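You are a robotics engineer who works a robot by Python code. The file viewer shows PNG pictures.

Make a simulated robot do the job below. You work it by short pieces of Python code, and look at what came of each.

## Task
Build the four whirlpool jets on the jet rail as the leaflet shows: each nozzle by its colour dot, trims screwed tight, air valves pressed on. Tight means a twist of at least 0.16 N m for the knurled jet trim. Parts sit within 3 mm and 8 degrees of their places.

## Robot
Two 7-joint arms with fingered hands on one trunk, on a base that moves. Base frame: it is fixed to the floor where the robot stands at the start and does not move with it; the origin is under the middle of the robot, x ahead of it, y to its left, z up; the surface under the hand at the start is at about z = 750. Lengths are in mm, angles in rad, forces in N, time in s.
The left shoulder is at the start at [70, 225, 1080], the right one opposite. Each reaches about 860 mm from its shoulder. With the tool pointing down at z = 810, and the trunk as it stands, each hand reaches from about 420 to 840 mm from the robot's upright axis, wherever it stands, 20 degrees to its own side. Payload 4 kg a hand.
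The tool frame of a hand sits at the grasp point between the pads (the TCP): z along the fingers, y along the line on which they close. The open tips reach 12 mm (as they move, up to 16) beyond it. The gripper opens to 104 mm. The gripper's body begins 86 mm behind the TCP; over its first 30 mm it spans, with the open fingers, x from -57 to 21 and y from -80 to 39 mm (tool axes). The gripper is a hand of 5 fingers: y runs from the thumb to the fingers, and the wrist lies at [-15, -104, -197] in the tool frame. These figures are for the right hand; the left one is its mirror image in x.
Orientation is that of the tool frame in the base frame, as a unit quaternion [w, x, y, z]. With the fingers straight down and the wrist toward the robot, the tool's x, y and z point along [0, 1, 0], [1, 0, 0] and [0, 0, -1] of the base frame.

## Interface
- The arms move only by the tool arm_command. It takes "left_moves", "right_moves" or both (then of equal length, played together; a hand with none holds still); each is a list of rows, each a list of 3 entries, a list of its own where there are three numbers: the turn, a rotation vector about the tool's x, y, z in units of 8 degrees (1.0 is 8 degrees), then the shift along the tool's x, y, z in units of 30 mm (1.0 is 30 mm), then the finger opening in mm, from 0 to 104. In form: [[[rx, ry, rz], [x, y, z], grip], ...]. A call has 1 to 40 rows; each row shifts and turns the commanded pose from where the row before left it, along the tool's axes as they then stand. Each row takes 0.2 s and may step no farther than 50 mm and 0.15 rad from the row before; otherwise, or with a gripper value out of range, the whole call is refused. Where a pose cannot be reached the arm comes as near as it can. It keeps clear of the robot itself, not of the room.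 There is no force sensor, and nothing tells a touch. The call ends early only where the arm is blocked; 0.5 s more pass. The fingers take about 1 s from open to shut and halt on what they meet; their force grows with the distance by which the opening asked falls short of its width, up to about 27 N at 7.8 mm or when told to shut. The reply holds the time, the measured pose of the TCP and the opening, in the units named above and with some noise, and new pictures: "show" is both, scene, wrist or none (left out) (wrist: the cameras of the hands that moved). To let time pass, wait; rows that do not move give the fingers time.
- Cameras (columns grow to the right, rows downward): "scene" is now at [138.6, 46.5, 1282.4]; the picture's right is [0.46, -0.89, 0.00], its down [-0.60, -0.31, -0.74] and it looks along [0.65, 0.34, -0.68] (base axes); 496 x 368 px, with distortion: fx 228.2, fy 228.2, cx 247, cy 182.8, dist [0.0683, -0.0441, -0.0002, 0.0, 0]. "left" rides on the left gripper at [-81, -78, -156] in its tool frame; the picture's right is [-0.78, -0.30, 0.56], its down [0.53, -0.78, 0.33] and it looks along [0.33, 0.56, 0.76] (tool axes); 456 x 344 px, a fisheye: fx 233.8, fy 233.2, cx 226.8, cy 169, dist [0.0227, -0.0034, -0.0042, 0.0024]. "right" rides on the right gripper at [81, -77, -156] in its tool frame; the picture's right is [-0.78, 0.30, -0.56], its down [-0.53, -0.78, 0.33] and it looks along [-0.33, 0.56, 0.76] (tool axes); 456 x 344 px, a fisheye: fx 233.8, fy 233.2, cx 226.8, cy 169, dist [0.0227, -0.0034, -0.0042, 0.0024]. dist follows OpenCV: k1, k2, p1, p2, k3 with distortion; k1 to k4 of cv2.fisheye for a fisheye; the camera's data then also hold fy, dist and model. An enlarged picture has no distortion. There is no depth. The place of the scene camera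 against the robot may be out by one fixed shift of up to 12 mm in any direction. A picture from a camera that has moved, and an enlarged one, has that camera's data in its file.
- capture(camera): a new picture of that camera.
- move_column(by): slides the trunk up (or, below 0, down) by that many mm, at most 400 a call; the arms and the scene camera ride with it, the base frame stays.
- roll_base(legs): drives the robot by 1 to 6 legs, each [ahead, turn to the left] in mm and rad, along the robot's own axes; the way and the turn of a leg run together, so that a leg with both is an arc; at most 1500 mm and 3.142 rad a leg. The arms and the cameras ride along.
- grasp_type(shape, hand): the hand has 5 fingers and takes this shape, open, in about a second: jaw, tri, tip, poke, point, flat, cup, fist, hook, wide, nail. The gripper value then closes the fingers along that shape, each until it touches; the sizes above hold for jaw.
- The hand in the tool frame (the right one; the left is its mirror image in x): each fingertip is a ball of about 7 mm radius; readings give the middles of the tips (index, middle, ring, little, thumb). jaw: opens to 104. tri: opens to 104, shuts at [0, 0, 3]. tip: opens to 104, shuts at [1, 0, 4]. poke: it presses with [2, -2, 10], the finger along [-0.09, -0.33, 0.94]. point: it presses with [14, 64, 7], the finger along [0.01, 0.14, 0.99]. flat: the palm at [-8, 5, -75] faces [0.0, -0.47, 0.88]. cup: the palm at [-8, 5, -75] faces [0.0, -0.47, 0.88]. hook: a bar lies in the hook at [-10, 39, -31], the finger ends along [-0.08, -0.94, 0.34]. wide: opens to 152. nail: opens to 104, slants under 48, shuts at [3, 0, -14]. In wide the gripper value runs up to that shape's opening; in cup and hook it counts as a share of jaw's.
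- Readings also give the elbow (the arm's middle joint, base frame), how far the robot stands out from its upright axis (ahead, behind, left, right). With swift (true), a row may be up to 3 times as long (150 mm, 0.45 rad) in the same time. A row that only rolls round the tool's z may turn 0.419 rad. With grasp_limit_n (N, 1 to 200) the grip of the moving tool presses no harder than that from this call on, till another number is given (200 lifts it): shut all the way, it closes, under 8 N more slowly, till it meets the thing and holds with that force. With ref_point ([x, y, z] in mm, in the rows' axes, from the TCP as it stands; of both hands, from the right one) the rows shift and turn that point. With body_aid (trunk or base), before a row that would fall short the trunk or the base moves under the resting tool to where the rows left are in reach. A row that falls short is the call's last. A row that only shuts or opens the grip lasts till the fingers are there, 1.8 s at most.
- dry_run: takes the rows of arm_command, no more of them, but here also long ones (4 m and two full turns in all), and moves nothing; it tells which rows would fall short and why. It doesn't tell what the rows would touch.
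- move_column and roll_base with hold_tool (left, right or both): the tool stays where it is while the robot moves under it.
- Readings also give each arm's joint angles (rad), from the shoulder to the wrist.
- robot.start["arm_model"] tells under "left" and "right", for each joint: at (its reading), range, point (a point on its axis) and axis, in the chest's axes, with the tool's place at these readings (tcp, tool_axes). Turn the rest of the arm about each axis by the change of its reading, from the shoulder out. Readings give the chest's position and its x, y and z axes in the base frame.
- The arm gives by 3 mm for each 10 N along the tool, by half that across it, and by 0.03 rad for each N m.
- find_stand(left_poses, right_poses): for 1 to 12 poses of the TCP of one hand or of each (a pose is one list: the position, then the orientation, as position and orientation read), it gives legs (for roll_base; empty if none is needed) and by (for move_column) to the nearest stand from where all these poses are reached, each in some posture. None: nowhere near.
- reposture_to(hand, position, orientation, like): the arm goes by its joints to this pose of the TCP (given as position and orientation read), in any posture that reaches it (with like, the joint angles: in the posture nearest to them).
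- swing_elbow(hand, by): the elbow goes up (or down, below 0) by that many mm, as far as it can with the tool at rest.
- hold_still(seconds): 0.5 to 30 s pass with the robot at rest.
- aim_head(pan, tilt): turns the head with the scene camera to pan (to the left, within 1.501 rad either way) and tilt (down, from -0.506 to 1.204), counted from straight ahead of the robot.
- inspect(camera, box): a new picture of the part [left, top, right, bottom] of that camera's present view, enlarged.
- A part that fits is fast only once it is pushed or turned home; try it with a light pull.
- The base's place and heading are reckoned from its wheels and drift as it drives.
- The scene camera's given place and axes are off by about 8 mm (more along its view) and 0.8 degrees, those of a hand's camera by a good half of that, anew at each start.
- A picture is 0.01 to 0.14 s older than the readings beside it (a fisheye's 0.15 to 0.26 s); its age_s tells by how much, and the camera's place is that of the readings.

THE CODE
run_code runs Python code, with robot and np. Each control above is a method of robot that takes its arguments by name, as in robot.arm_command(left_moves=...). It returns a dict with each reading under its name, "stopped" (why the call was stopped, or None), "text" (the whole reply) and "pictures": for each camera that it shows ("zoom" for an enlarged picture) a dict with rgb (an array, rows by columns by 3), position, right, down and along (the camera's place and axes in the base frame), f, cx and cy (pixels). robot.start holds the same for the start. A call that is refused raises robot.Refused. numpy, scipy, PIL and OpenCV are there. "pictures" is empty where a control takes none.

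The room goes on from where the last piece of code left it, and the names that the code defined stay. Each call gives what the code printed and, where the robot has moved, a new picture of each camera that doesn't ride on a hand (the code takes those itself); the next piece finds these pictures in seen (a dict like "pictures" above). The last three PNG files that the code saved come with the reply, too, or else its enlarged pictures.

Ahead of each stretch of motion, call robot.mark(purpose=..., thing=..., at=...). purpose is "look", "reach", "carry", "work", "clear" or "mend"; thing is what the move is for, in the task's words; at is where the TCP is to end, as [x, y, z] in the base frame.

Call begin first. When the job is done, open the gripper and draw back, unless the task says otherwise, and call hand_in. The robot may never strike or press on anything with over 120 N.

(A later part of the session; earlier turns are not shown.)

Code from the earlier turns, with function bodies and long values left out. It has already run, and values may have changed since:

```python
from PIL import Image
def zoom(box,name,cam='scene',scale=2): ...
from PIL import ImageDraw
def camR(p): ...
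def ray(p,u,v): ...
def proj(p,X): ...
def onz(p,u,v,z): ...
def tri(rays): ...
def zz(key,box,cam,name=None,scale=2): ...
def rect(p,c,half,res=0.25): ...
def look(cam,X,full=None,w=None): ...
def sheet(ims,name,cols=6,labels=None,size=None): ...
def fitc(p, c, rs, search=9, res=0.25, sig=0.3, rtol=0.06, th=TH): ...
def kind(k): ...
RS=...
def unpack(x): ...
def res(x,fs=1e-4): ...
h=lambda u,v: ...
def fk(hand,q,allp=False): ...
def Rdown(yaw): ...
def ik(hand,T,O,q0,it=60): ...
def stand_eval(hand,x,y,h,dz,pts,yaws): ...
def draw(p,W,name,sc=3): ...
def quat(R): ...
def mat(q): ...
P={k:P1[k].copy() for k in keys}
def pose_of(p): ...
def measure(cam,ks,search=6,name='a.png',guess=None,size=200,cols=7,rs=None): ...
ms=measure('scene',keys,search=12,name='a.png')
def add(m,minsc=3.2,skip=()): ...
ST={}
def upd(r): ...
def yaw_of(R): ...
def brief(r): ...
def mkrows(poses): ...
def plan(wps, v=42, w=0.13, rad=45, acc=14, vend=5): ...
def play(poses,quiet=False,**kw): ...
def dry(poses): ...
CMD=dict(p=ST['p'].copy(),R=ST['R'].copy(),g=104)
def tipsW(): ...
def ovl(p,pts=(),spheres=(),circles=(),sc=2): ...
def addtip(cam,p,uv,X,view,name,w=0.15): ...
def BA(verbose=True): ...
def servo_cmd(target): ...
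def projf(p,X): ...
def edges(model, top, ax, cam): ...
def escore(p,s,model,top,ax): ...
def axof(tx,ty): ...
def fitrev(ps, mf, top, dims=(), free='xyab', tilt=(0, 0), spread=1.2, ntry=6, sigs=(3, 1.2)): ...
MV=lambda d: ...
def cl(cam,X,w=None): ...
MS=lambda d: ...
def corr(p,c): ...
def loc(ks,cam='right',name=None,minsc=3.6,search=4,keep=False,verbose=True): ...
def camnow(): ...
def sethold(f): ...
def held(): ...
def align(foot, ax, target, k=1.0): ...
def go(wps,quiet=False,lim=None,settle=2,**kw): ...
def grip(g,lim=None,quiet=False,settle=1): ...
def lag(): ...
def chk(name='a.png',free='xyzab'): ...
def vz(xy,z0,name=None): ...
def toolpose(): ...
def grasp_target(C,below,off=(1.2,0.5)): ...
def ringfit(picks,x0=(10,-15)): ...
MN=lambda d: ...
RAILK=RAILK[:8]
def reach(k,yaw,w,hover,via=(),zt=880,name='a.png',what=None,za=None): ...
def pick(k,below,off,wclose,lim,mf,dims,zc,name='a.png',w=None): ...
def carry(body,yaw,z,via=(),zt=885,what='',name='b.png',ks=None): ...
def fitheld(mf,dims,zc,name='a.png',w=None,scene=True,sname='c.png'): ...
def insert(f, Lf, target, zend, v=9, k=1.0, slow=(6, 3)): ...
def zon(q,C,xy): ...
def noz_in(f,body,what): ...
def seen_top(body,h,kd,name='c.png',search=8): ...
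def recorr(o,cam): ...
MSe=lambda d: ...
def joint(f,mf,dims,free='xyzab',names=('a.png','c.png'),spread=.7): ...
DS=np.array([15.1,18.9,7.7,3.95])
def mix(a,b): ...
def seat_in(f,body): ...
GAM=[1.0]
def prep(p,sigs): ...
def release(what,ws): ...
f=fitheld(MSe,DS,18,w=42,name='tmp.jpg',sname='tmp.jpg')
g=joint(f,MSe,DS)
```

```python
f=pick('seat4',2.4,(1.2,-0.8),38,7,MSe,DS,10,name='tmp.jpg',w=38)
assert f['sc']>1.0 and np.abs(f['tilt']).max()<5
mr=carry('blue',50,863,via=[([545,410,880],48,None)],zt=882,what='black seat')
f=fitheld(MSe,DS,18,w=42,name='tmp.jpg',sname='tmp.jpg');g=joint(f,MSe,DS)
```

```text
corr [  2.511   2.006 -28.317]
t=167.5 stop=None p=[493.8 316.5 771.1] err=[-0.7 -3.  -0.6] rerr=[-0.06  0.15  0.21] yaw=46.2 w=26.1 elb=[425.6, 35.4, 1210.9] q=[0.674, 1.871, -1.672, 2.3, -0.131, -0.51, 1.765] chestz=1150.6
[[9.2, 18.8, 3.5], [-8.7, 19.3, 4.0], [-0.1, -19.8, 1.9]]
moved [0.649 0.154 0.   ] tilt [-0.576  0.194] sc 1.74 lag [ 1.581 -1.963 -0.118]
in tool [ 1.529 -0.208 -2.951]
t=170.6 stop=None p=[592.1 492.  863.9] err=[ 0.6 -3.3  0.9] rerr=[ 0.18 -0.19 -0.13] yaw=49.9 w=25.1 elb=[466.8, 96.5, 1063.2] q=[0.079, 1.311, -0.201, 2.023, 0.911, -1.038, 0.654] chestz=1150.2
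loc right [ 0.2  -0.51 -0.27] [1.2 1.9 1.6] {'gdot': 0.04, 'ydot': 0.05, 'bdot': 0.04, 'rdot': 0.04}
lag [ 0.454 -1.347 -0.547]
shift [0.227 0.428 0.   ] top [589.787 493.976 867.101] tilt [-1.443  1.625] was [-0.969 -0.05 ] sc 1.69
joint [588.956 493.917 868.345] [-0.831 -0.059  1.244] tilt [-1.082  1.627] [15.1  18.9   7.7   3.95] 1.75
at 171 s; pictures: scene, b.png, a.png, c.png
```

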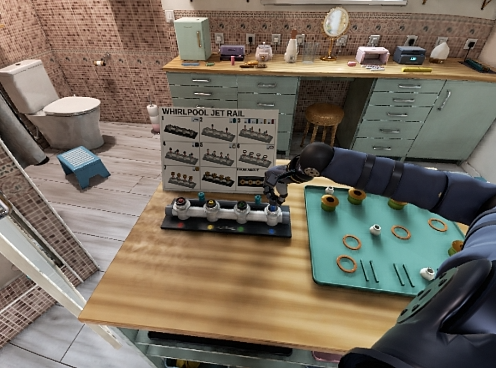

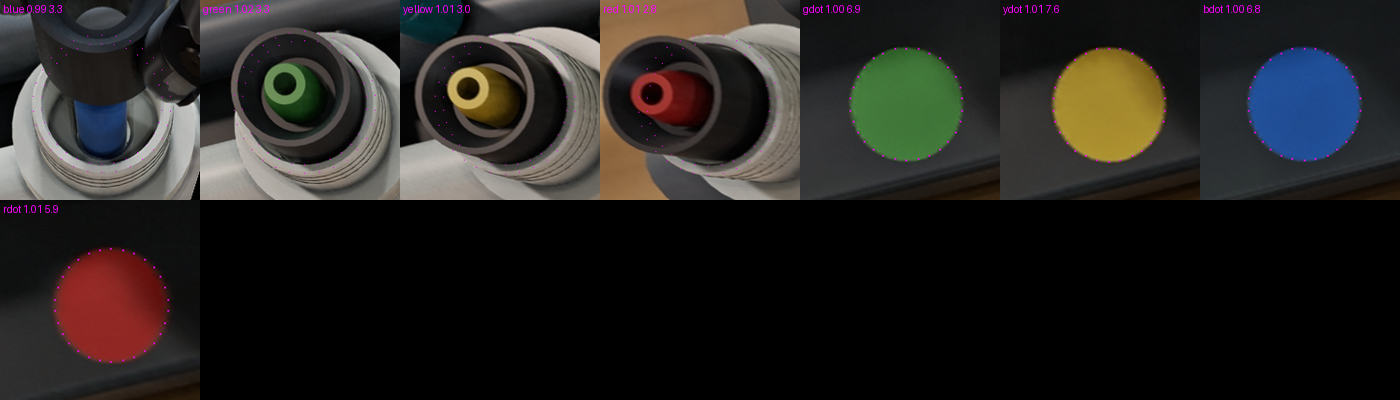

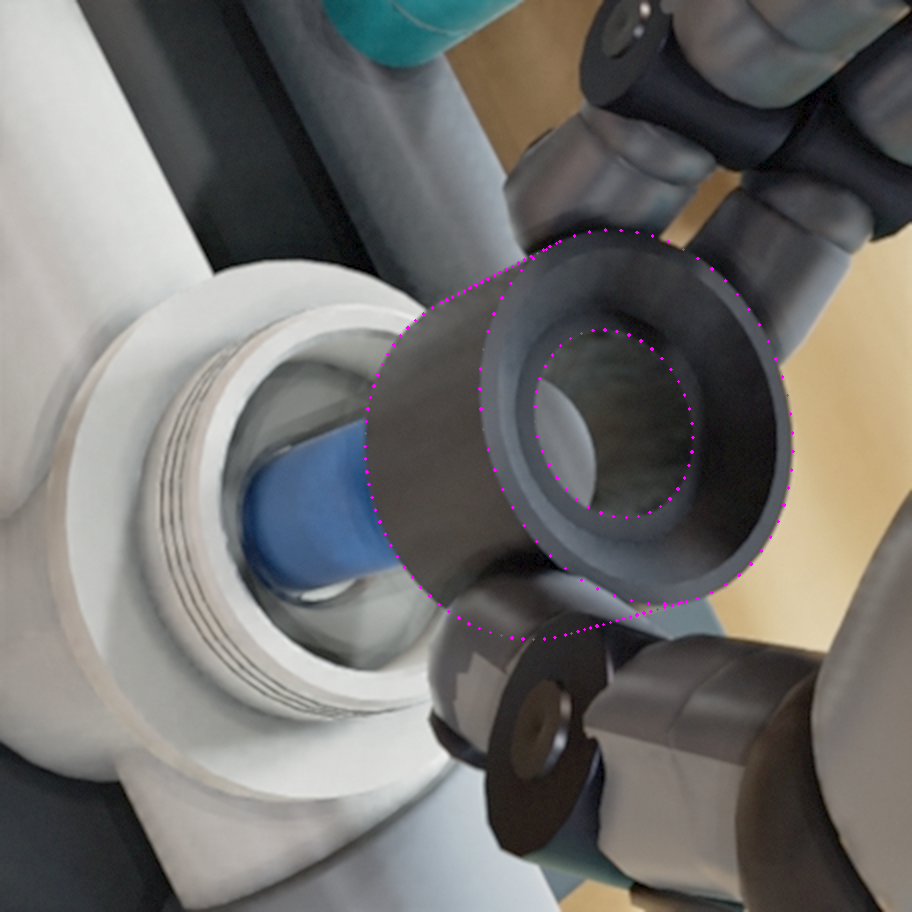

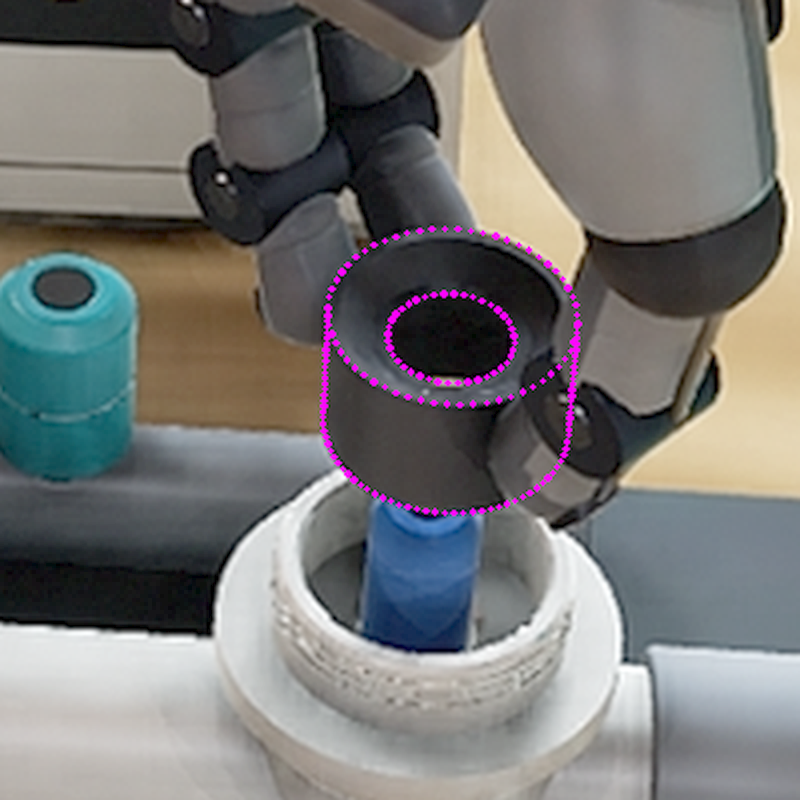

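```python
def seat_in(f,body,z=-6):
    lag0=lag();insert(f,20,P[body],P[body][2]+z,slow=(9,3))
    loc(RAILK,verbose=False);t,a=held();p=cl('right',t-a*5,w=42);h=fitrev(p,lambda d:[('c',15.1,0,'all',60),('c',7.7,-3.95,'all')],t,free='xy',tilt=a[:2])
    print('dlag',lag()-lag0,'top shift',h['top']-t,'top rel',h['top']-P[body],h['sc'])
    assert np.linalg.norm(h['top']-t)<1.8 and (lag()-lag0)[2]<1.8,'check'
seat_in(g,'blue')
release('black seat',(32,40))
mr=reach('ball3',30,42,800,via=[([625,340,865],40,42)],zt=872,what='white ball',za=840,name='tmp.jpg')
seen_top('blue',8,'seat',search=5)
GAM[0]=1.0
C=measure('right',['ball3'],search=3,name=None)['ball3']['C']
MB=lambda d:[('c',d[0],0,'all'),('c',d[1],0,'all'),('s',d[2],-d[3]),('c',d[1],-d[4],'near',30)]
p=cl('right',C-[0,0,12],w=36);f=fitrev(p,MB,C,dims=[7.35,9.2,14,16,5.3],free='xy01234',spread=.5);print(f['top']-C,f['dims'],f['sc']);DB=f['dims'];f['ims'][0].save('b.png')
ims=[]
for k in['ball1','ball2','ball4','trim4']:
    q=recorr(ms[k],'scene');im=Image.fromarray(rect(q,np.r_[P[k][:2],767],70,0.35));d=ImageDraw.Draw(im)
    for r_ in(20,30,40,50,60): d.ellipse([200-r_/.35,200-r_/.35,200+r_/.35,200+r_/.35],outline=(255,0,255))
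    ims.append(im)
sheet(ims,'a.png',4)
```

```text
move [  0.668   0.367 -29.714]
t=172.6 stop=None p=[591.4 492.7 834.9] err=[-0.7 -3.   1.6] rerr=[ 0.13 -0.26 -0.14] yaw=49.9 w=23.1 elb=[464.1, 99.2, 1050.8] q=[0.026, 1.274, -0.211, 1.983, 0.871, -0.955, 0.651] chestz=1150.1
dlag [-1.159  1.043  0.527] top shift [-1.307 -1.196  0.   ] top rel [-1.917 -0.241 14.971] 1.4581891039257024
t=177.9 stop=None p=[655.9 184.7 801.2] err=[ 1.1 -2.1  1.2] rerr=[-0.2   0.11  0.1 ] yaw=30.1 w=41.4 elb=[288.7, -2.0, 979.6] q=[-0.798, 0.717, 0.979, 1.796, 1.073, -1.028, -0.086] chestz=1150.2
loc right [ 0.58 -1.47 -1.43] [-0.3  1.4 -0.4] {'ball1': 0.03, 'trim1': 0.03, 'gas1': 0.1, 'gas2': 0.08, 'trim2': 0.0, 'ball3': 0.01, 'gas4': 0.02}
lag [ 2.739 -1.837 -0.645]
blue seat top rel [-0.017  0.099  7.059] 5.0 1.0
[-0.034  0.146  0.   ] [ 7.326  9.142 14.48  16.647  5.649] 2.4099583132212086
at 178 s; pictures: scene, c.png, b.png, a.png
```

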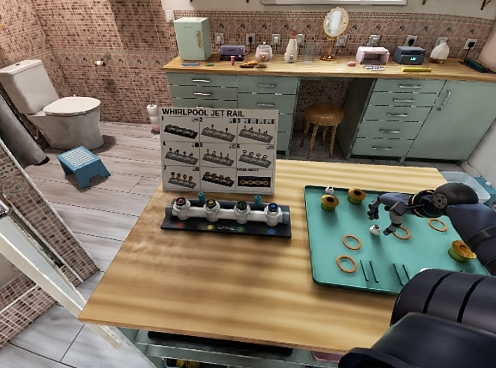

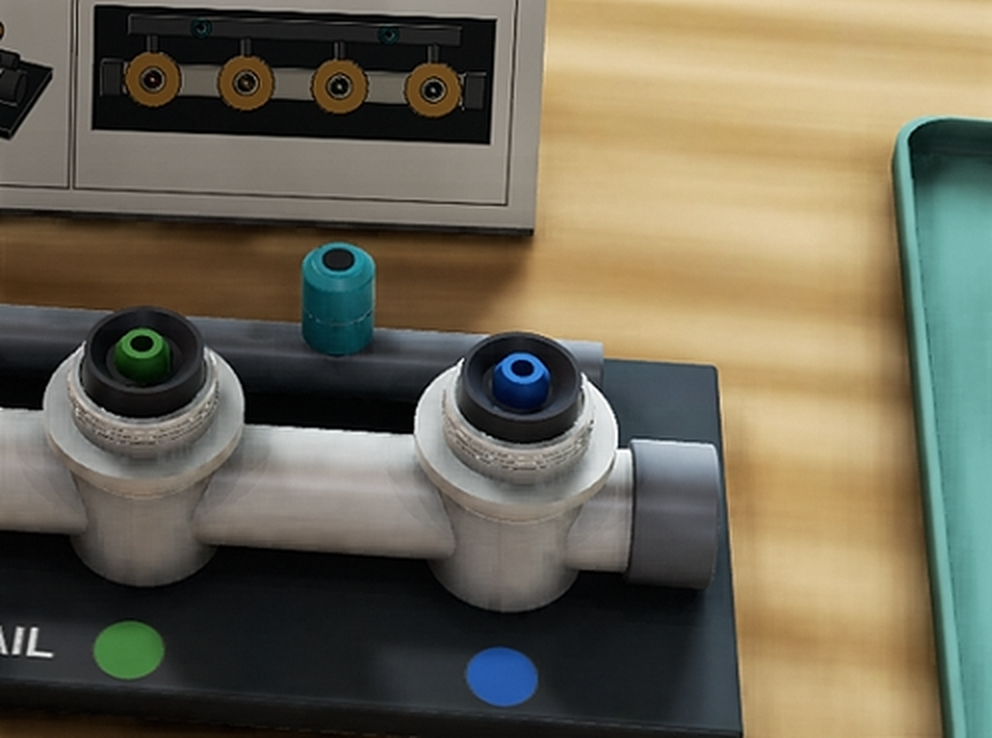

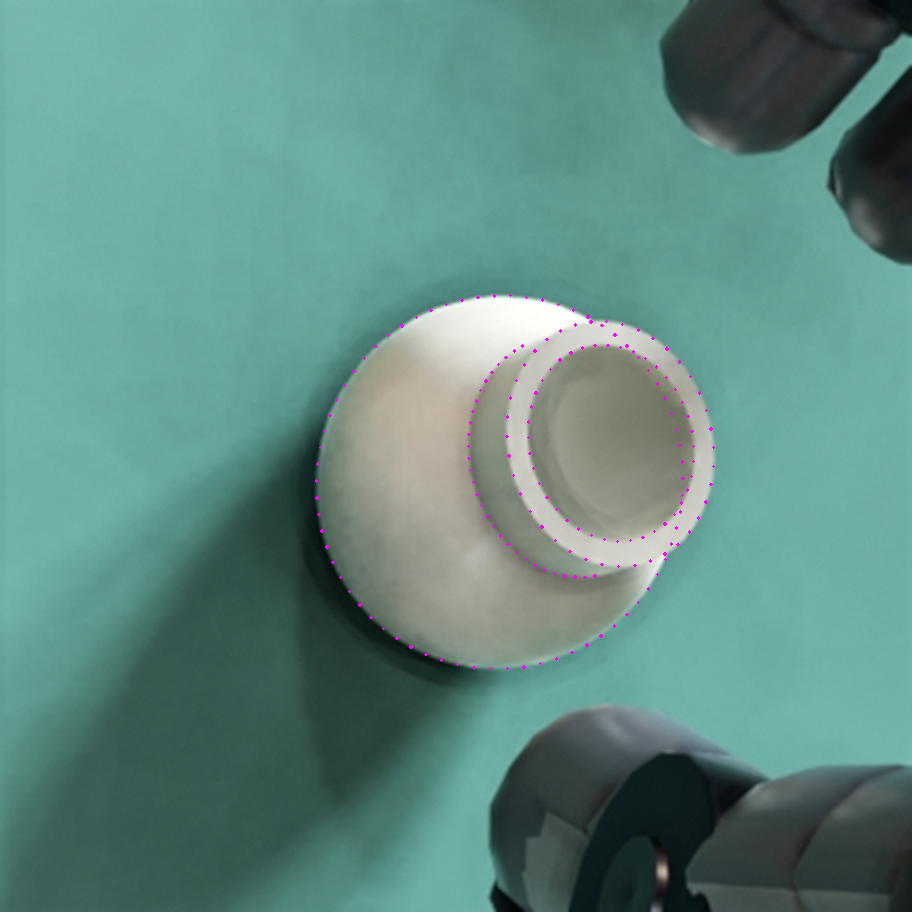

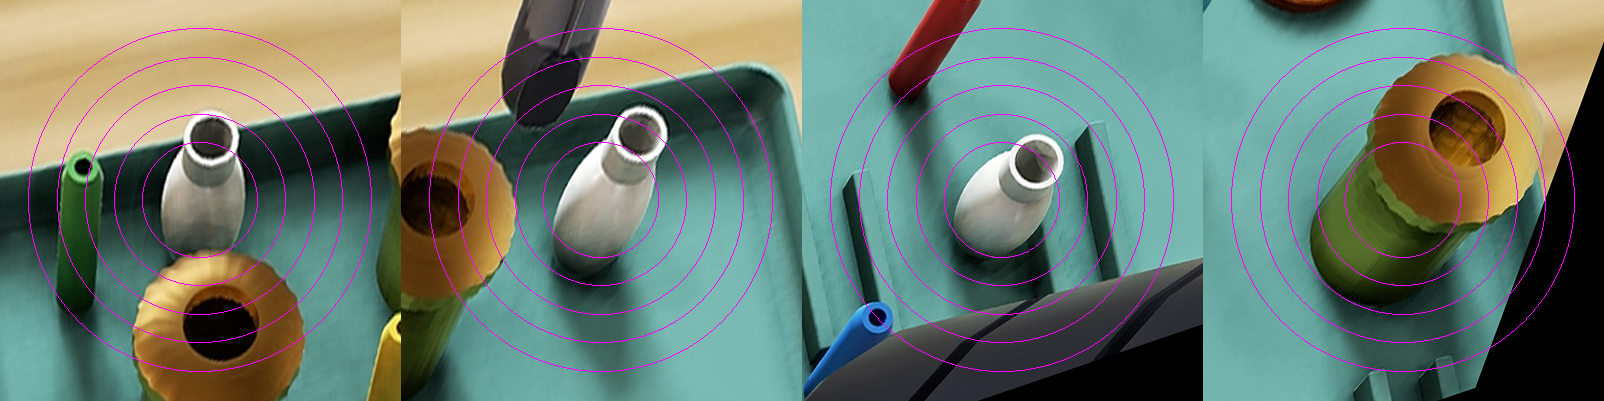

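```python
RS['pnoz']=[(2.8,1)]
for i,b in enumerate(['red','yellow','green','blue']): P[f'pn_{b}']=P[b]+[0,0,10.05]
kind0=kind
def kind(k): return 'pnoz' if k.startswith('pn_') else kind0(k)
DOTS=['rdot','ydot','gdot','bdot'];RAILK=DOTS+['pn_red','pn_yellow','pn_green','pn_blue']
f=pick('ball3',13.3,(1.2,-0.4),37,6,MB,DB,12,name='b.png',w=38)
assert f['sc']>1.0 and np.abs(f['tilt']).max()<7
```

```text
corr [  0.201   2.278 -30.661]
t=180.3 stop=None p=[654.5 186.1 769.6] err=[-0.5 -2.9  0.3] rerr=[-0.2   0.11  0.1 ] yaw=30.1 w=23.0 elb=[281.7, 6.5, 964.9] q=[-0.764, 0.696, 0.902, 1.752, 1.04, -0.965, -0.106] chestz=1150.2
[[9.0, 18.7, 3.6], [-8.8, 18.7, 4.0], [0.9, -19.1, 3.5]]
moved [-0.386 -0.103  0.   ] tilt [-0.072  0.666] sc 1.94 lag [ 1.764 -1.104 -0.951]
in tool [  0.04   -0.34  -13.647]
at 180 s; pictures: scene, b.png
```

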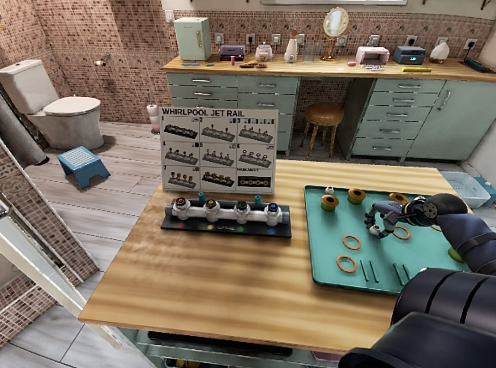

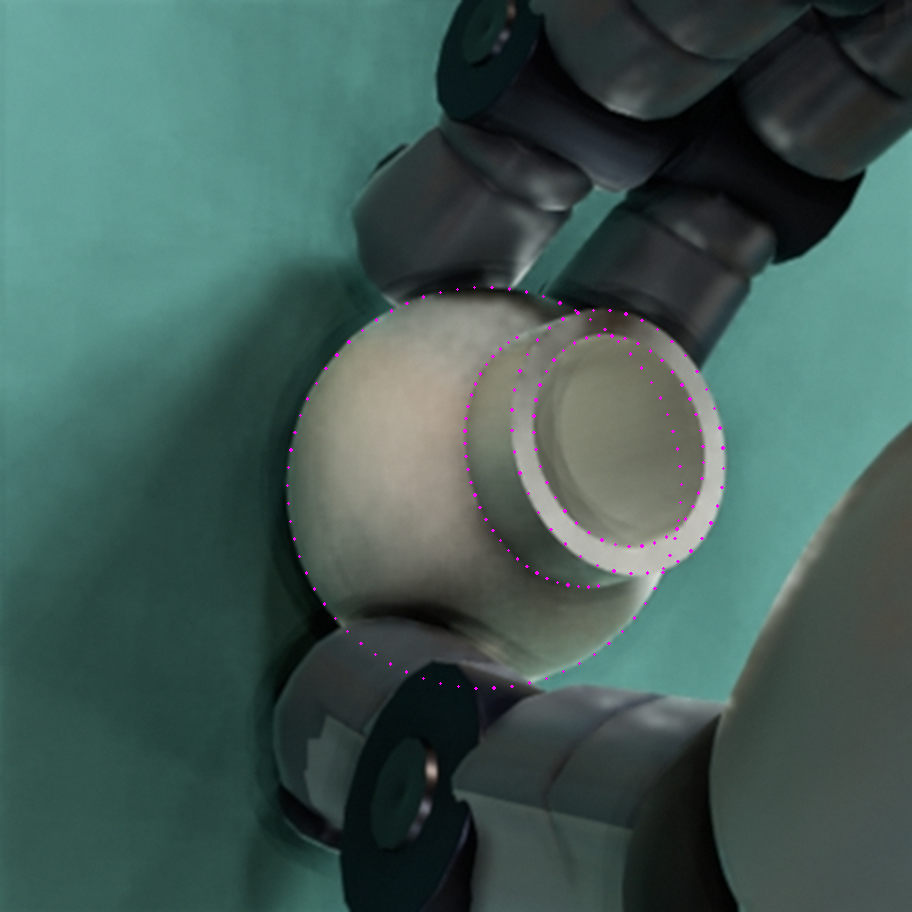

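```python
OFFR=np.array([1.2,2.0])
mr=carry('red',66,860,via=[([600,500,878],50,None)],zt=880,what='white ball')
f=fitheld(MB,DB,22,w=42,name='tmp.jpg',sname='tmp.jpg');g=joint(f,MB,DB)
```

```text
t=185.5 stop=None p=[521.9 772.4 861.1] err=[-0.3 -2.5  1.1] rerr=[-0.09  0.14 -0.13] yaw=65.9 w=20.7 elb=[454.8, 377.6, 972.5] q=[0.874, 0.469, -0.684, 1.428, 0.642, -1.292, 0.328] chestz=1149.6
loc right [ 0.19 -0.03 -0.24] [-1.1  4.4 -0.6] {'rdot': 0.08, 'ydot': 0.11, 'pn_yellow': 0.08}
lag [ 0.123  1.627 -0.61 ]
shift [ 0.841 -0.162  0.   ] top [522.185 773.389 874.386] tilt [ 2.71  -0.002] was [-0.452  0.5  ] sc 2.08
joint [522.331 773.376 874.277] [ 0.145 -0.013 -0.109] tilt [ 2.939 -0.423] [ 7.326  9.142 14.48  16.647  5.649] 1.7
at 186 s; pictures: scene, b.png, a.png, c.png
```

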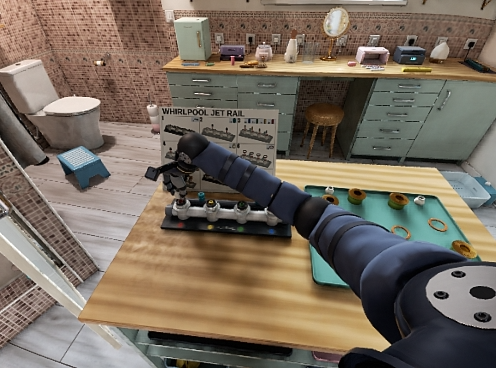

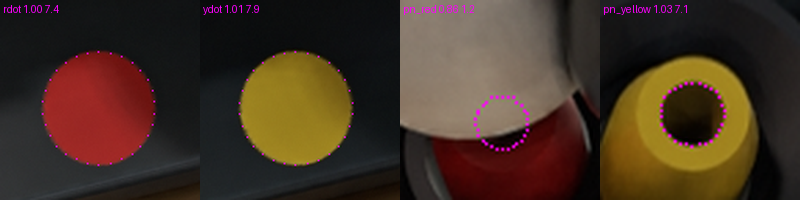

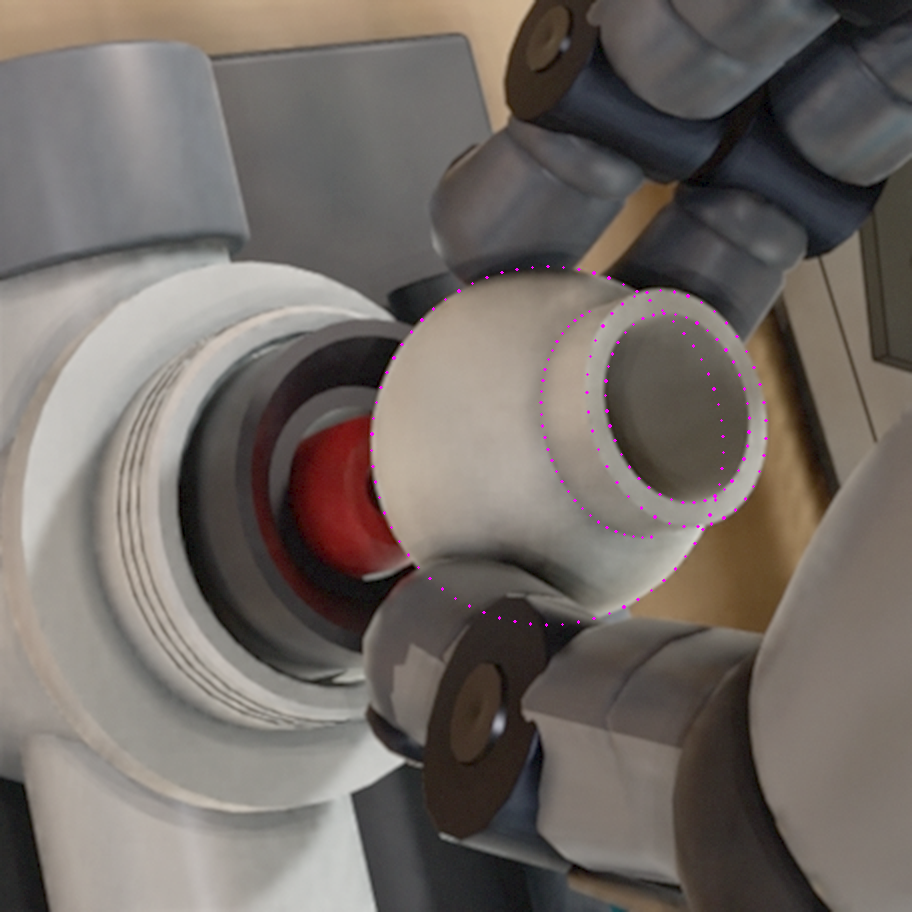

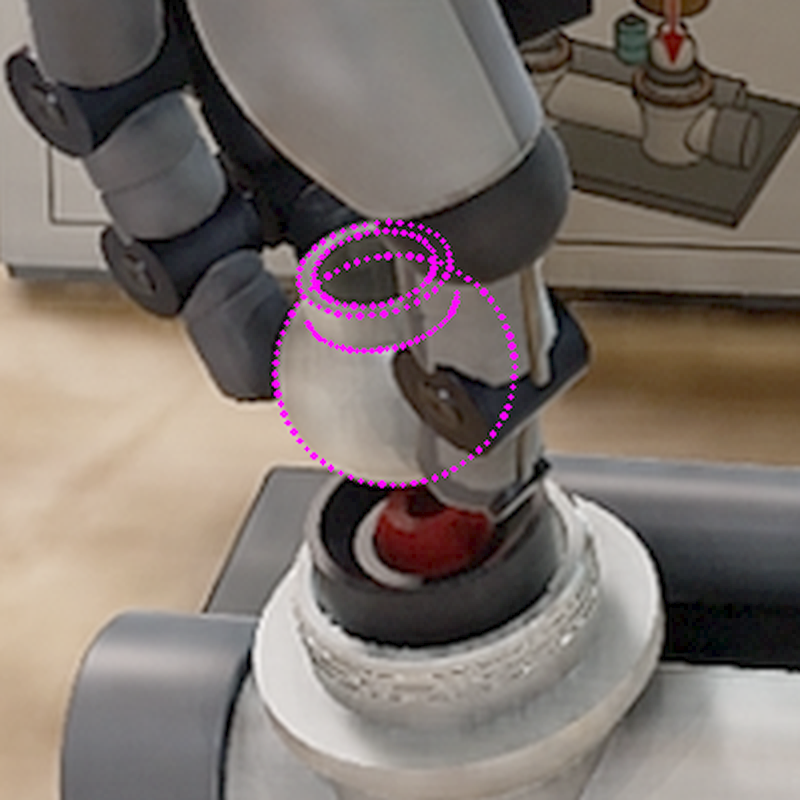

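```python
def ball_in(f,body):
    lag0=lag();insert(f,28,P[body],P[body][2]+4.3,slow=(4.5,3))
    loc(RAILK,verbose=False);t,a=held();p=cl('right',t-a*14,w=42);h=fitrev(p,MB,t,dims=DB,tilt=a[:2]);h['ims'][0].save('b.png')
    print('dlag',lag()-lag0,'top shift',h['top']-t,'top rel',h['top']-P[body],'tilt',h['tilt'],h['sc'])
    assert np.linalg.norm(h['top']-t)<1.8 and (lag()-lag0)[2]<2 and np.abs(h['tilt']).max()<5,'check'
ball_in(mix(f,g),'red')
```

```text
move [ -0.771   0.39  -17.387]
t=187.0 stop=None p=[520.9 772.7 843.3] err=[-0.5 -2.5  0.7] rerr=[-0.11  0.2  -0.02] yaw=66.0 w=20.7 elb=[449.0, 370.9, 964.3] q=[0.846, 0.466, -0.709, 1.431, 0.581, -1.255, 0.339] chestz=1149.6
dlag [ 0.975 -0.149  0.046] top shift [ 0.066 -0.01   0.   ] top rel [ 0.875 -0.084 32.245] tilt [-0.653 -0.067] 1.9398739473807236
at 187 s; pictures: scene, b.png
```

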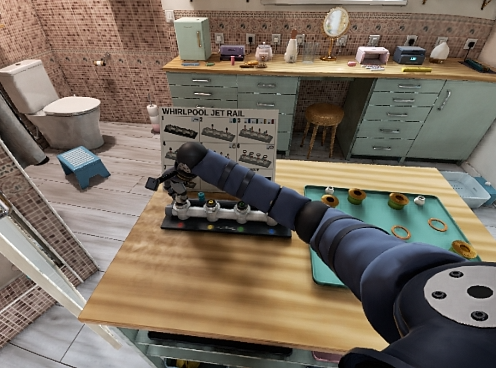

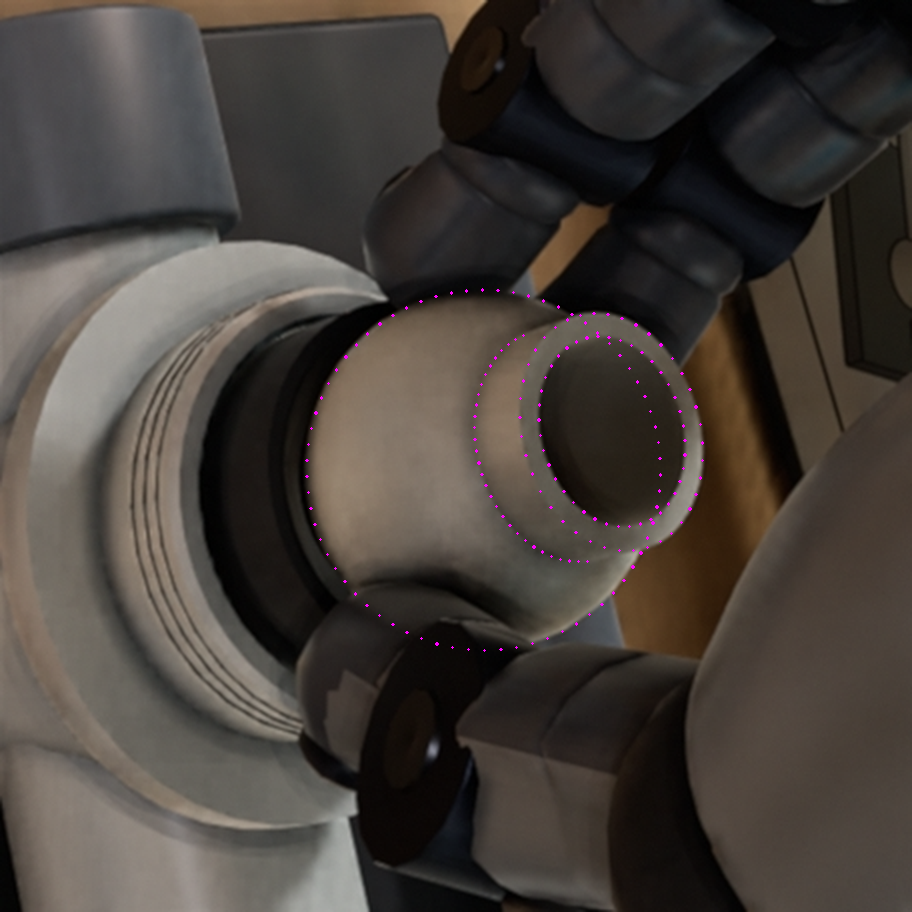

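```python
release('white ball',(30,40))
mr=reach('ball4',27,41,800,via=[([600,420,885],45,41)],zt=898,what='white ball',za=842,name='tmp.jpg')
def seen_ball(body,name='c.png'):
    loc(RAILK,'scene',verbose=False);q=cl('scene',P[body]+[0,0,18]);h=fitrev(q,MB,P[body]+[0,0,32],dims=DB,free='xyab',sigs=(2,1))
    print(body,'ball top rel',h['top']-P[body],'tilt',h['tilt'],round(h['sc'],2));ovl(q).save(name)
seen_ball('red')
def topview(k,z,name,half=50,tipz=None):
    p=cl('right',np.r_[P[k][:2],z],w=95);im=Image.fromarray(rect(p,np.r_[P[k][:2],z],half,half/400));d=ImageDraw.Draw(im);s=400/half
    for r_ in range(10,half+1,10): d.ellipse([400-r_*s,400-r_*s,400+r_*s,400+r_*s],outline=(255,0,255))
    for T in ST['tips'][[0,1,4]]:
        q=CMD['R']@T;u,v=400-q[1]*s,400-q[0]*s;d.ellipse([u-7*s,v-7*s,u+7*s,v+7*s],outline=(255,255,0))
    im.save(name);return p
p=topview('ball4',762.5,'a.png');ovl(p).save('b.png')
```

```text
t=194.6 stop=None p=[549.3  70.  801.4] err=[ 1.4 -2.1  1.4] rerr=[-0.1   0.06  0.07] yaw=27.1 w=39.6 elb=[159.1, 17.9, 933.9] q=[-0.812, 0.291, 1.326, 1.927, 1.171, -1.236, -0.468] chestz=1151.2
loc right [-0.11 -0.99  0.18] [0.5 0.7 1. ] {'ball1': 0.03, 'trim1': 0.01, 'gas1': 0.01, 'gas2': 0.01, 'trim2': 0.01, 'trim3': 0.08, 'ball2': 0.12, 'gas3': 0.17, 'ball4': 0.07}
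lag [ 2.604 -0.829 -0.39 ]
red ball top rel [ 0.967 -0.153 32.   ] tilt [-0.388 -0.1  ] 3.27
at 195 s; pictures: scene, c.png, a.png, b.png
```

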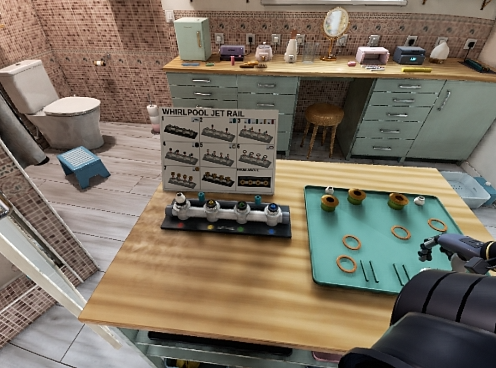

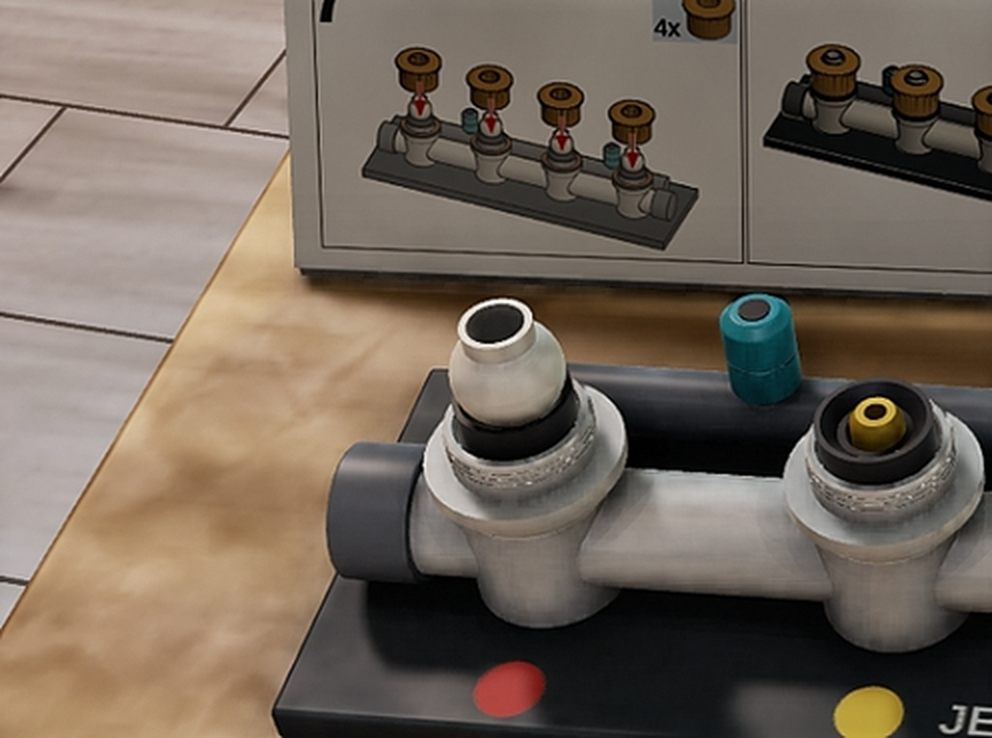

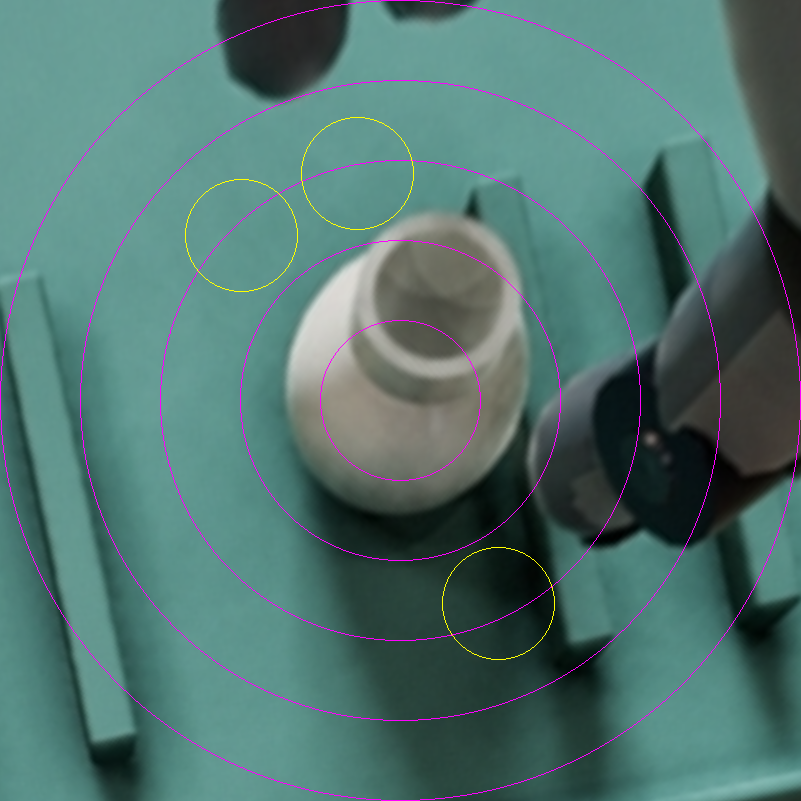

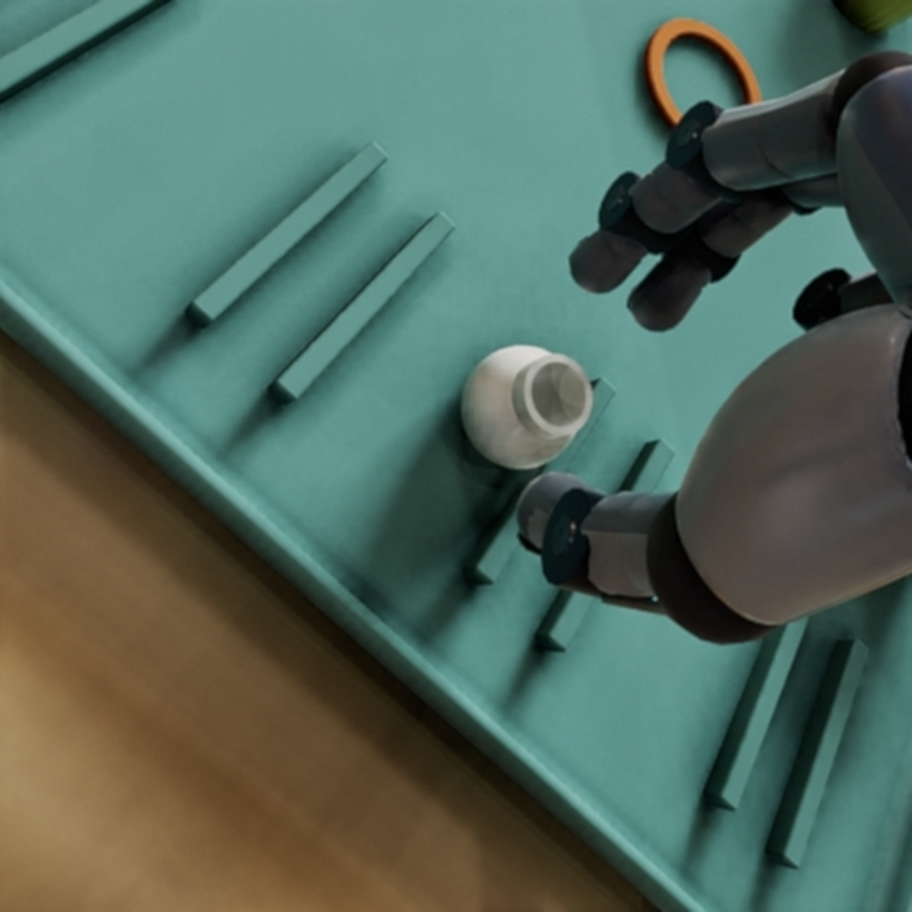

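```python
RAILK.remove('pn_red')
f=pick('ball4',13.1,(0.6,-0.4),37,6,MB,DB,12,name='tmp.jpg',w=38)
assert f['sc']>1.0 and np.abs(f['tilt']).max()<7
mr=carry('yellow',62,860,via=[([600,330,872],42,None),([575,540,878],55,None)],zt=880,what='white ball')
f=fitheld(MB,DB,22,w=42,name='tmp.jpg',sname='tmp.jpg');g=joint(f,MB,DB)
```

```text
corr [ -0.044   1.216 -30.603]
t=197.4 stop=None p=[546.6  70.8 771.3] err=[-1.2 -2.6  1.9] rerr=[-0.1   0.06  0.07] yaw=27.1 w=22.7 elb=[155.8, 32.5, 922.1] q=[-0.768, 0.262, 1.279, 1.878, 1.134, -1.192, -0.527] chestz=1153.9
[[9.2, 18.2, 3.9], [-9.3, 17.7, 4.6], [0.2, -19.0, 3.5]]
moved [0.657 0.048 0.   ] tilt [0.729 0.563] sc 1.95 lag [ 2.186 -1.214 -0.204]
in tool [  0.57    0.641 -12.792]
t=202.2 stop=None p=[543.3 678.1 859.5] err=[-1.5 -3.3 -0.5] rerr=[ 0.03  0.11 -0.02] yaw=62.0 w=19.8 elb=[452.4, 296.7, 937.7] q=[0.625, 0.616, -0.435, 1.71, 0.634, -1.389, 0.307] chestz=1151.5
loc right [ 0.34 -0.53  0.81] [0.9 3.  0.7] {'rdot': 0.03, 'ydot': 0.03, 'gdot': 0.09, 'pn_green': 0.11}
lag [ 0.033 -1.034 -0.079]
shift [-0.216  0.281  0.   ] top [543.422 680.131 874.326] tilt [0.387 1.648] was [0.179 0.825] sc 1.99
joint [544.557 680.281 872.925] [ 1.134  0.151 -1.401] tilt [0.372 1.119] [ 7.326  9.142 14.48  16.647  5.649] 1.82
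at 202 s; pictures: scene, b.png, a.png, c.png
```

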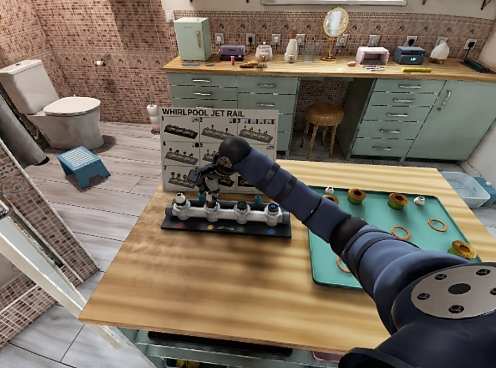

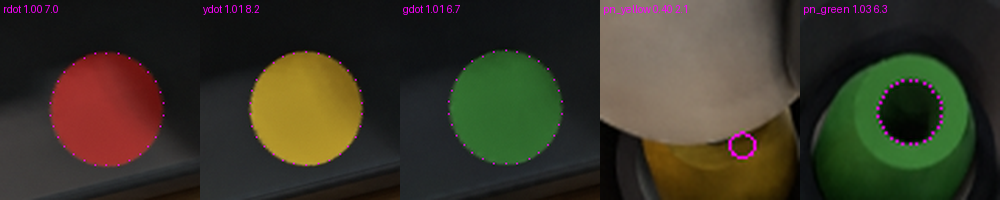

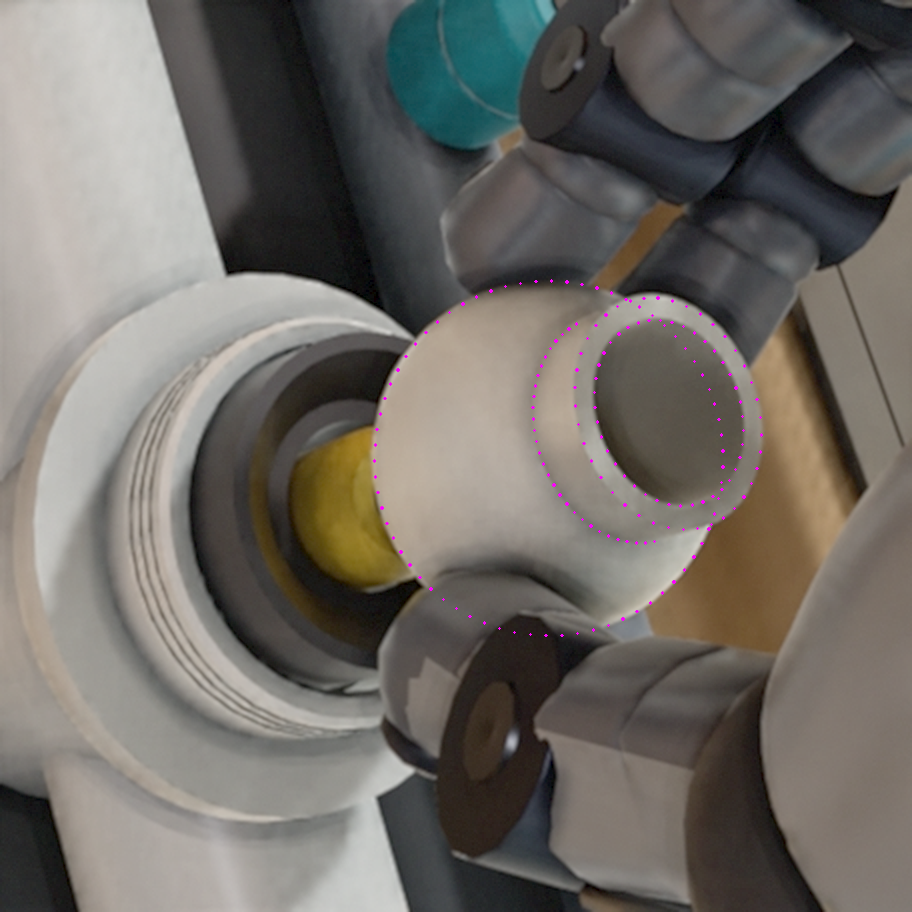

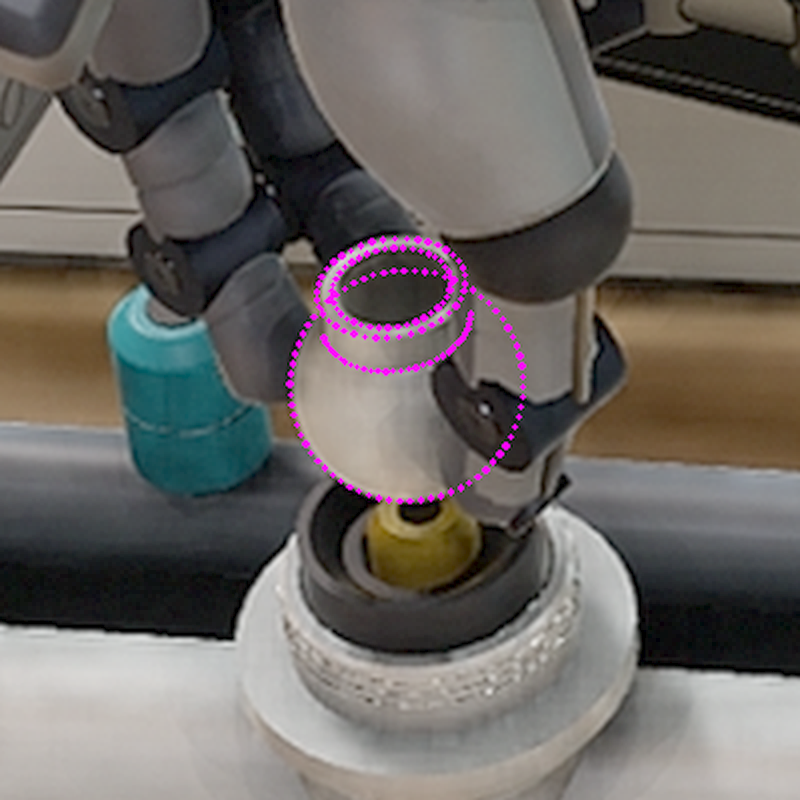

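```python
ball_in(mix(f,g),'yellow')
for yaw in(100,-72):
    X=P['ball1'];ps=plan([(np.r_[CMD['p'][:2],898],None,None),([660,460,885],(62+yaw)/2,41),(np.r_[X[:2],842],yaw,41),(np.r_[X[:2],770],yaw,41)]);print(yaw,len(ps),dry(ps)[:300])
```

```text
move [ -0.491   0.543 -16.652]
t=203.8 stop=None p=[544.  680.4 844.5] err=[-0.3 -1.6  1.2] rerr=[-0.02 -0.32  0.09] yaw=62.1 w=19.3 elb=[444.7, 290.4, 933.3] q=[0.581, 0.616, -0.435, 1.707, 0.607, -1.325, 0.307] chestz=1151.5
dlag [ 0.287  0.045 -0.647] top shift [-0.329 -1.124  0.   ] top rel [ 0.274 -0.85  31.993] tilt [-0.68  -1.044] 1.7955794293772176
100 17 right hand would fall short: row 14, 15, 16 (row 14: the arm is stretched; short by 4.0 mm and 0.0 rad; the last pose is in reach with the trunk moved by -100.0 mm; with body_aid the robot looks for a place from which the rows are in reach)
right fingertips at the last pose, as now bent (base frame)
-72 25 every row is in reach
right fingertips at the last pose, as now bent (base frame): [[808.0, 312.0, 767.0], [790.0, 306.0, 767.0], [769.0, 321.0, 837.0], [757.0, 320.0, 841.0], [788.0, 343.0, 768.0]]
at 204 s; pictures: scene, b.png
```

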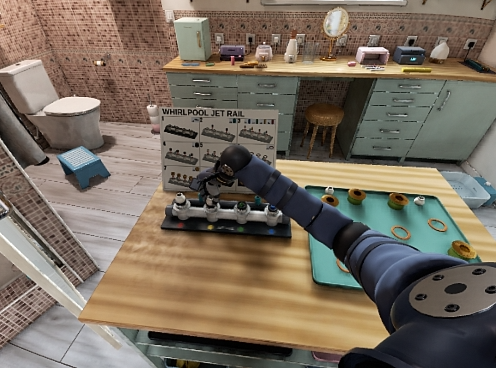

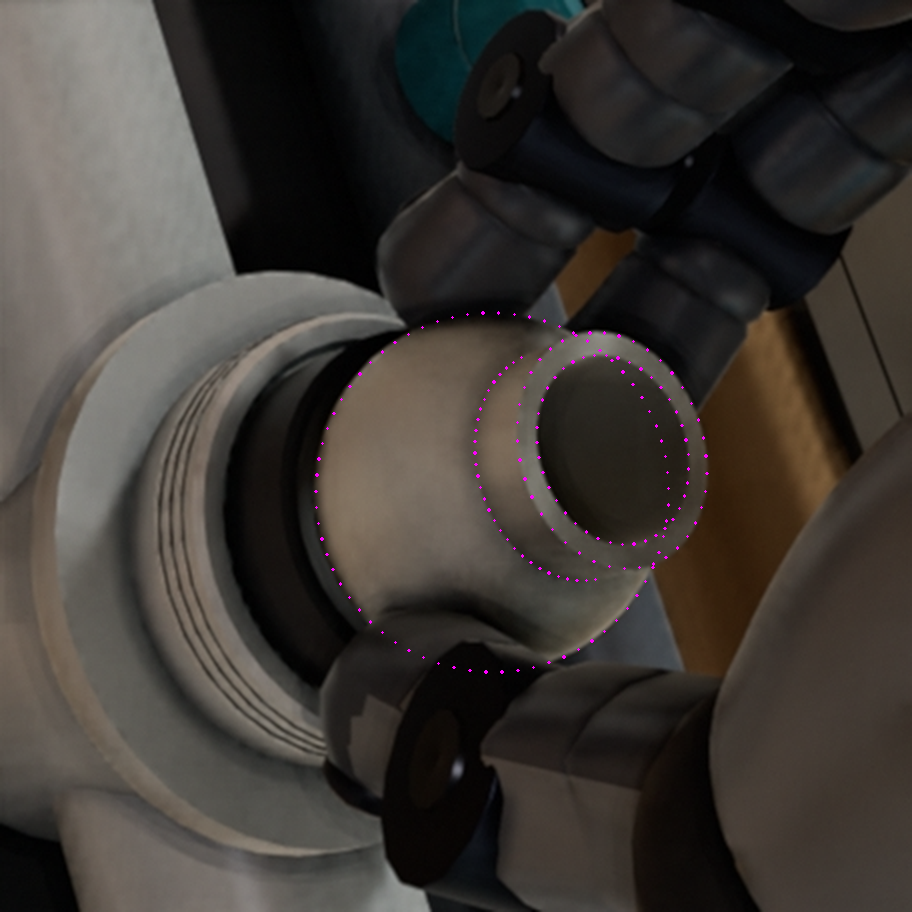

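```python
release('white ball',(30,40));RAILK.remove('pn_yellow')
mr=reach('ball1',-75,41,803,via=[([660,450,885],-10,41)],zt=898,what='white ball',za=845,name='tmp.jpg')
seen_ball('yellow')
p=topview('ball1',767,'a.png');ovl(p).save('b.png')
```

```text
t=211.0 stop=None p=[794.3 325.6 803.6] err=[-0.1 -2.5  0.6] rerr=[ 0.    0.   -0.05] yaw=-75.1 w=37.9 elb=[478.3, 281.6, 977.1] q=[0.707, 0.717, -0.014, 0.887, -0.108, -1.831, 1.689] chestz=1151.8
loc right [ 0.44  1.03 -0.63] [0.5 0.1 1.2] {'ball1': 0.08, 'trim3': 0.1, 'ball2': 0.13, 'gas4': 0.11}
lag [-1.848 -5.245 -0.444]
yellow ball top rel [ 0.238 -0.371 32.   ] tilt [-0.165 -0.331] 3.39
at 211 s; pictures: scene, c.png, a.png, b.png
```

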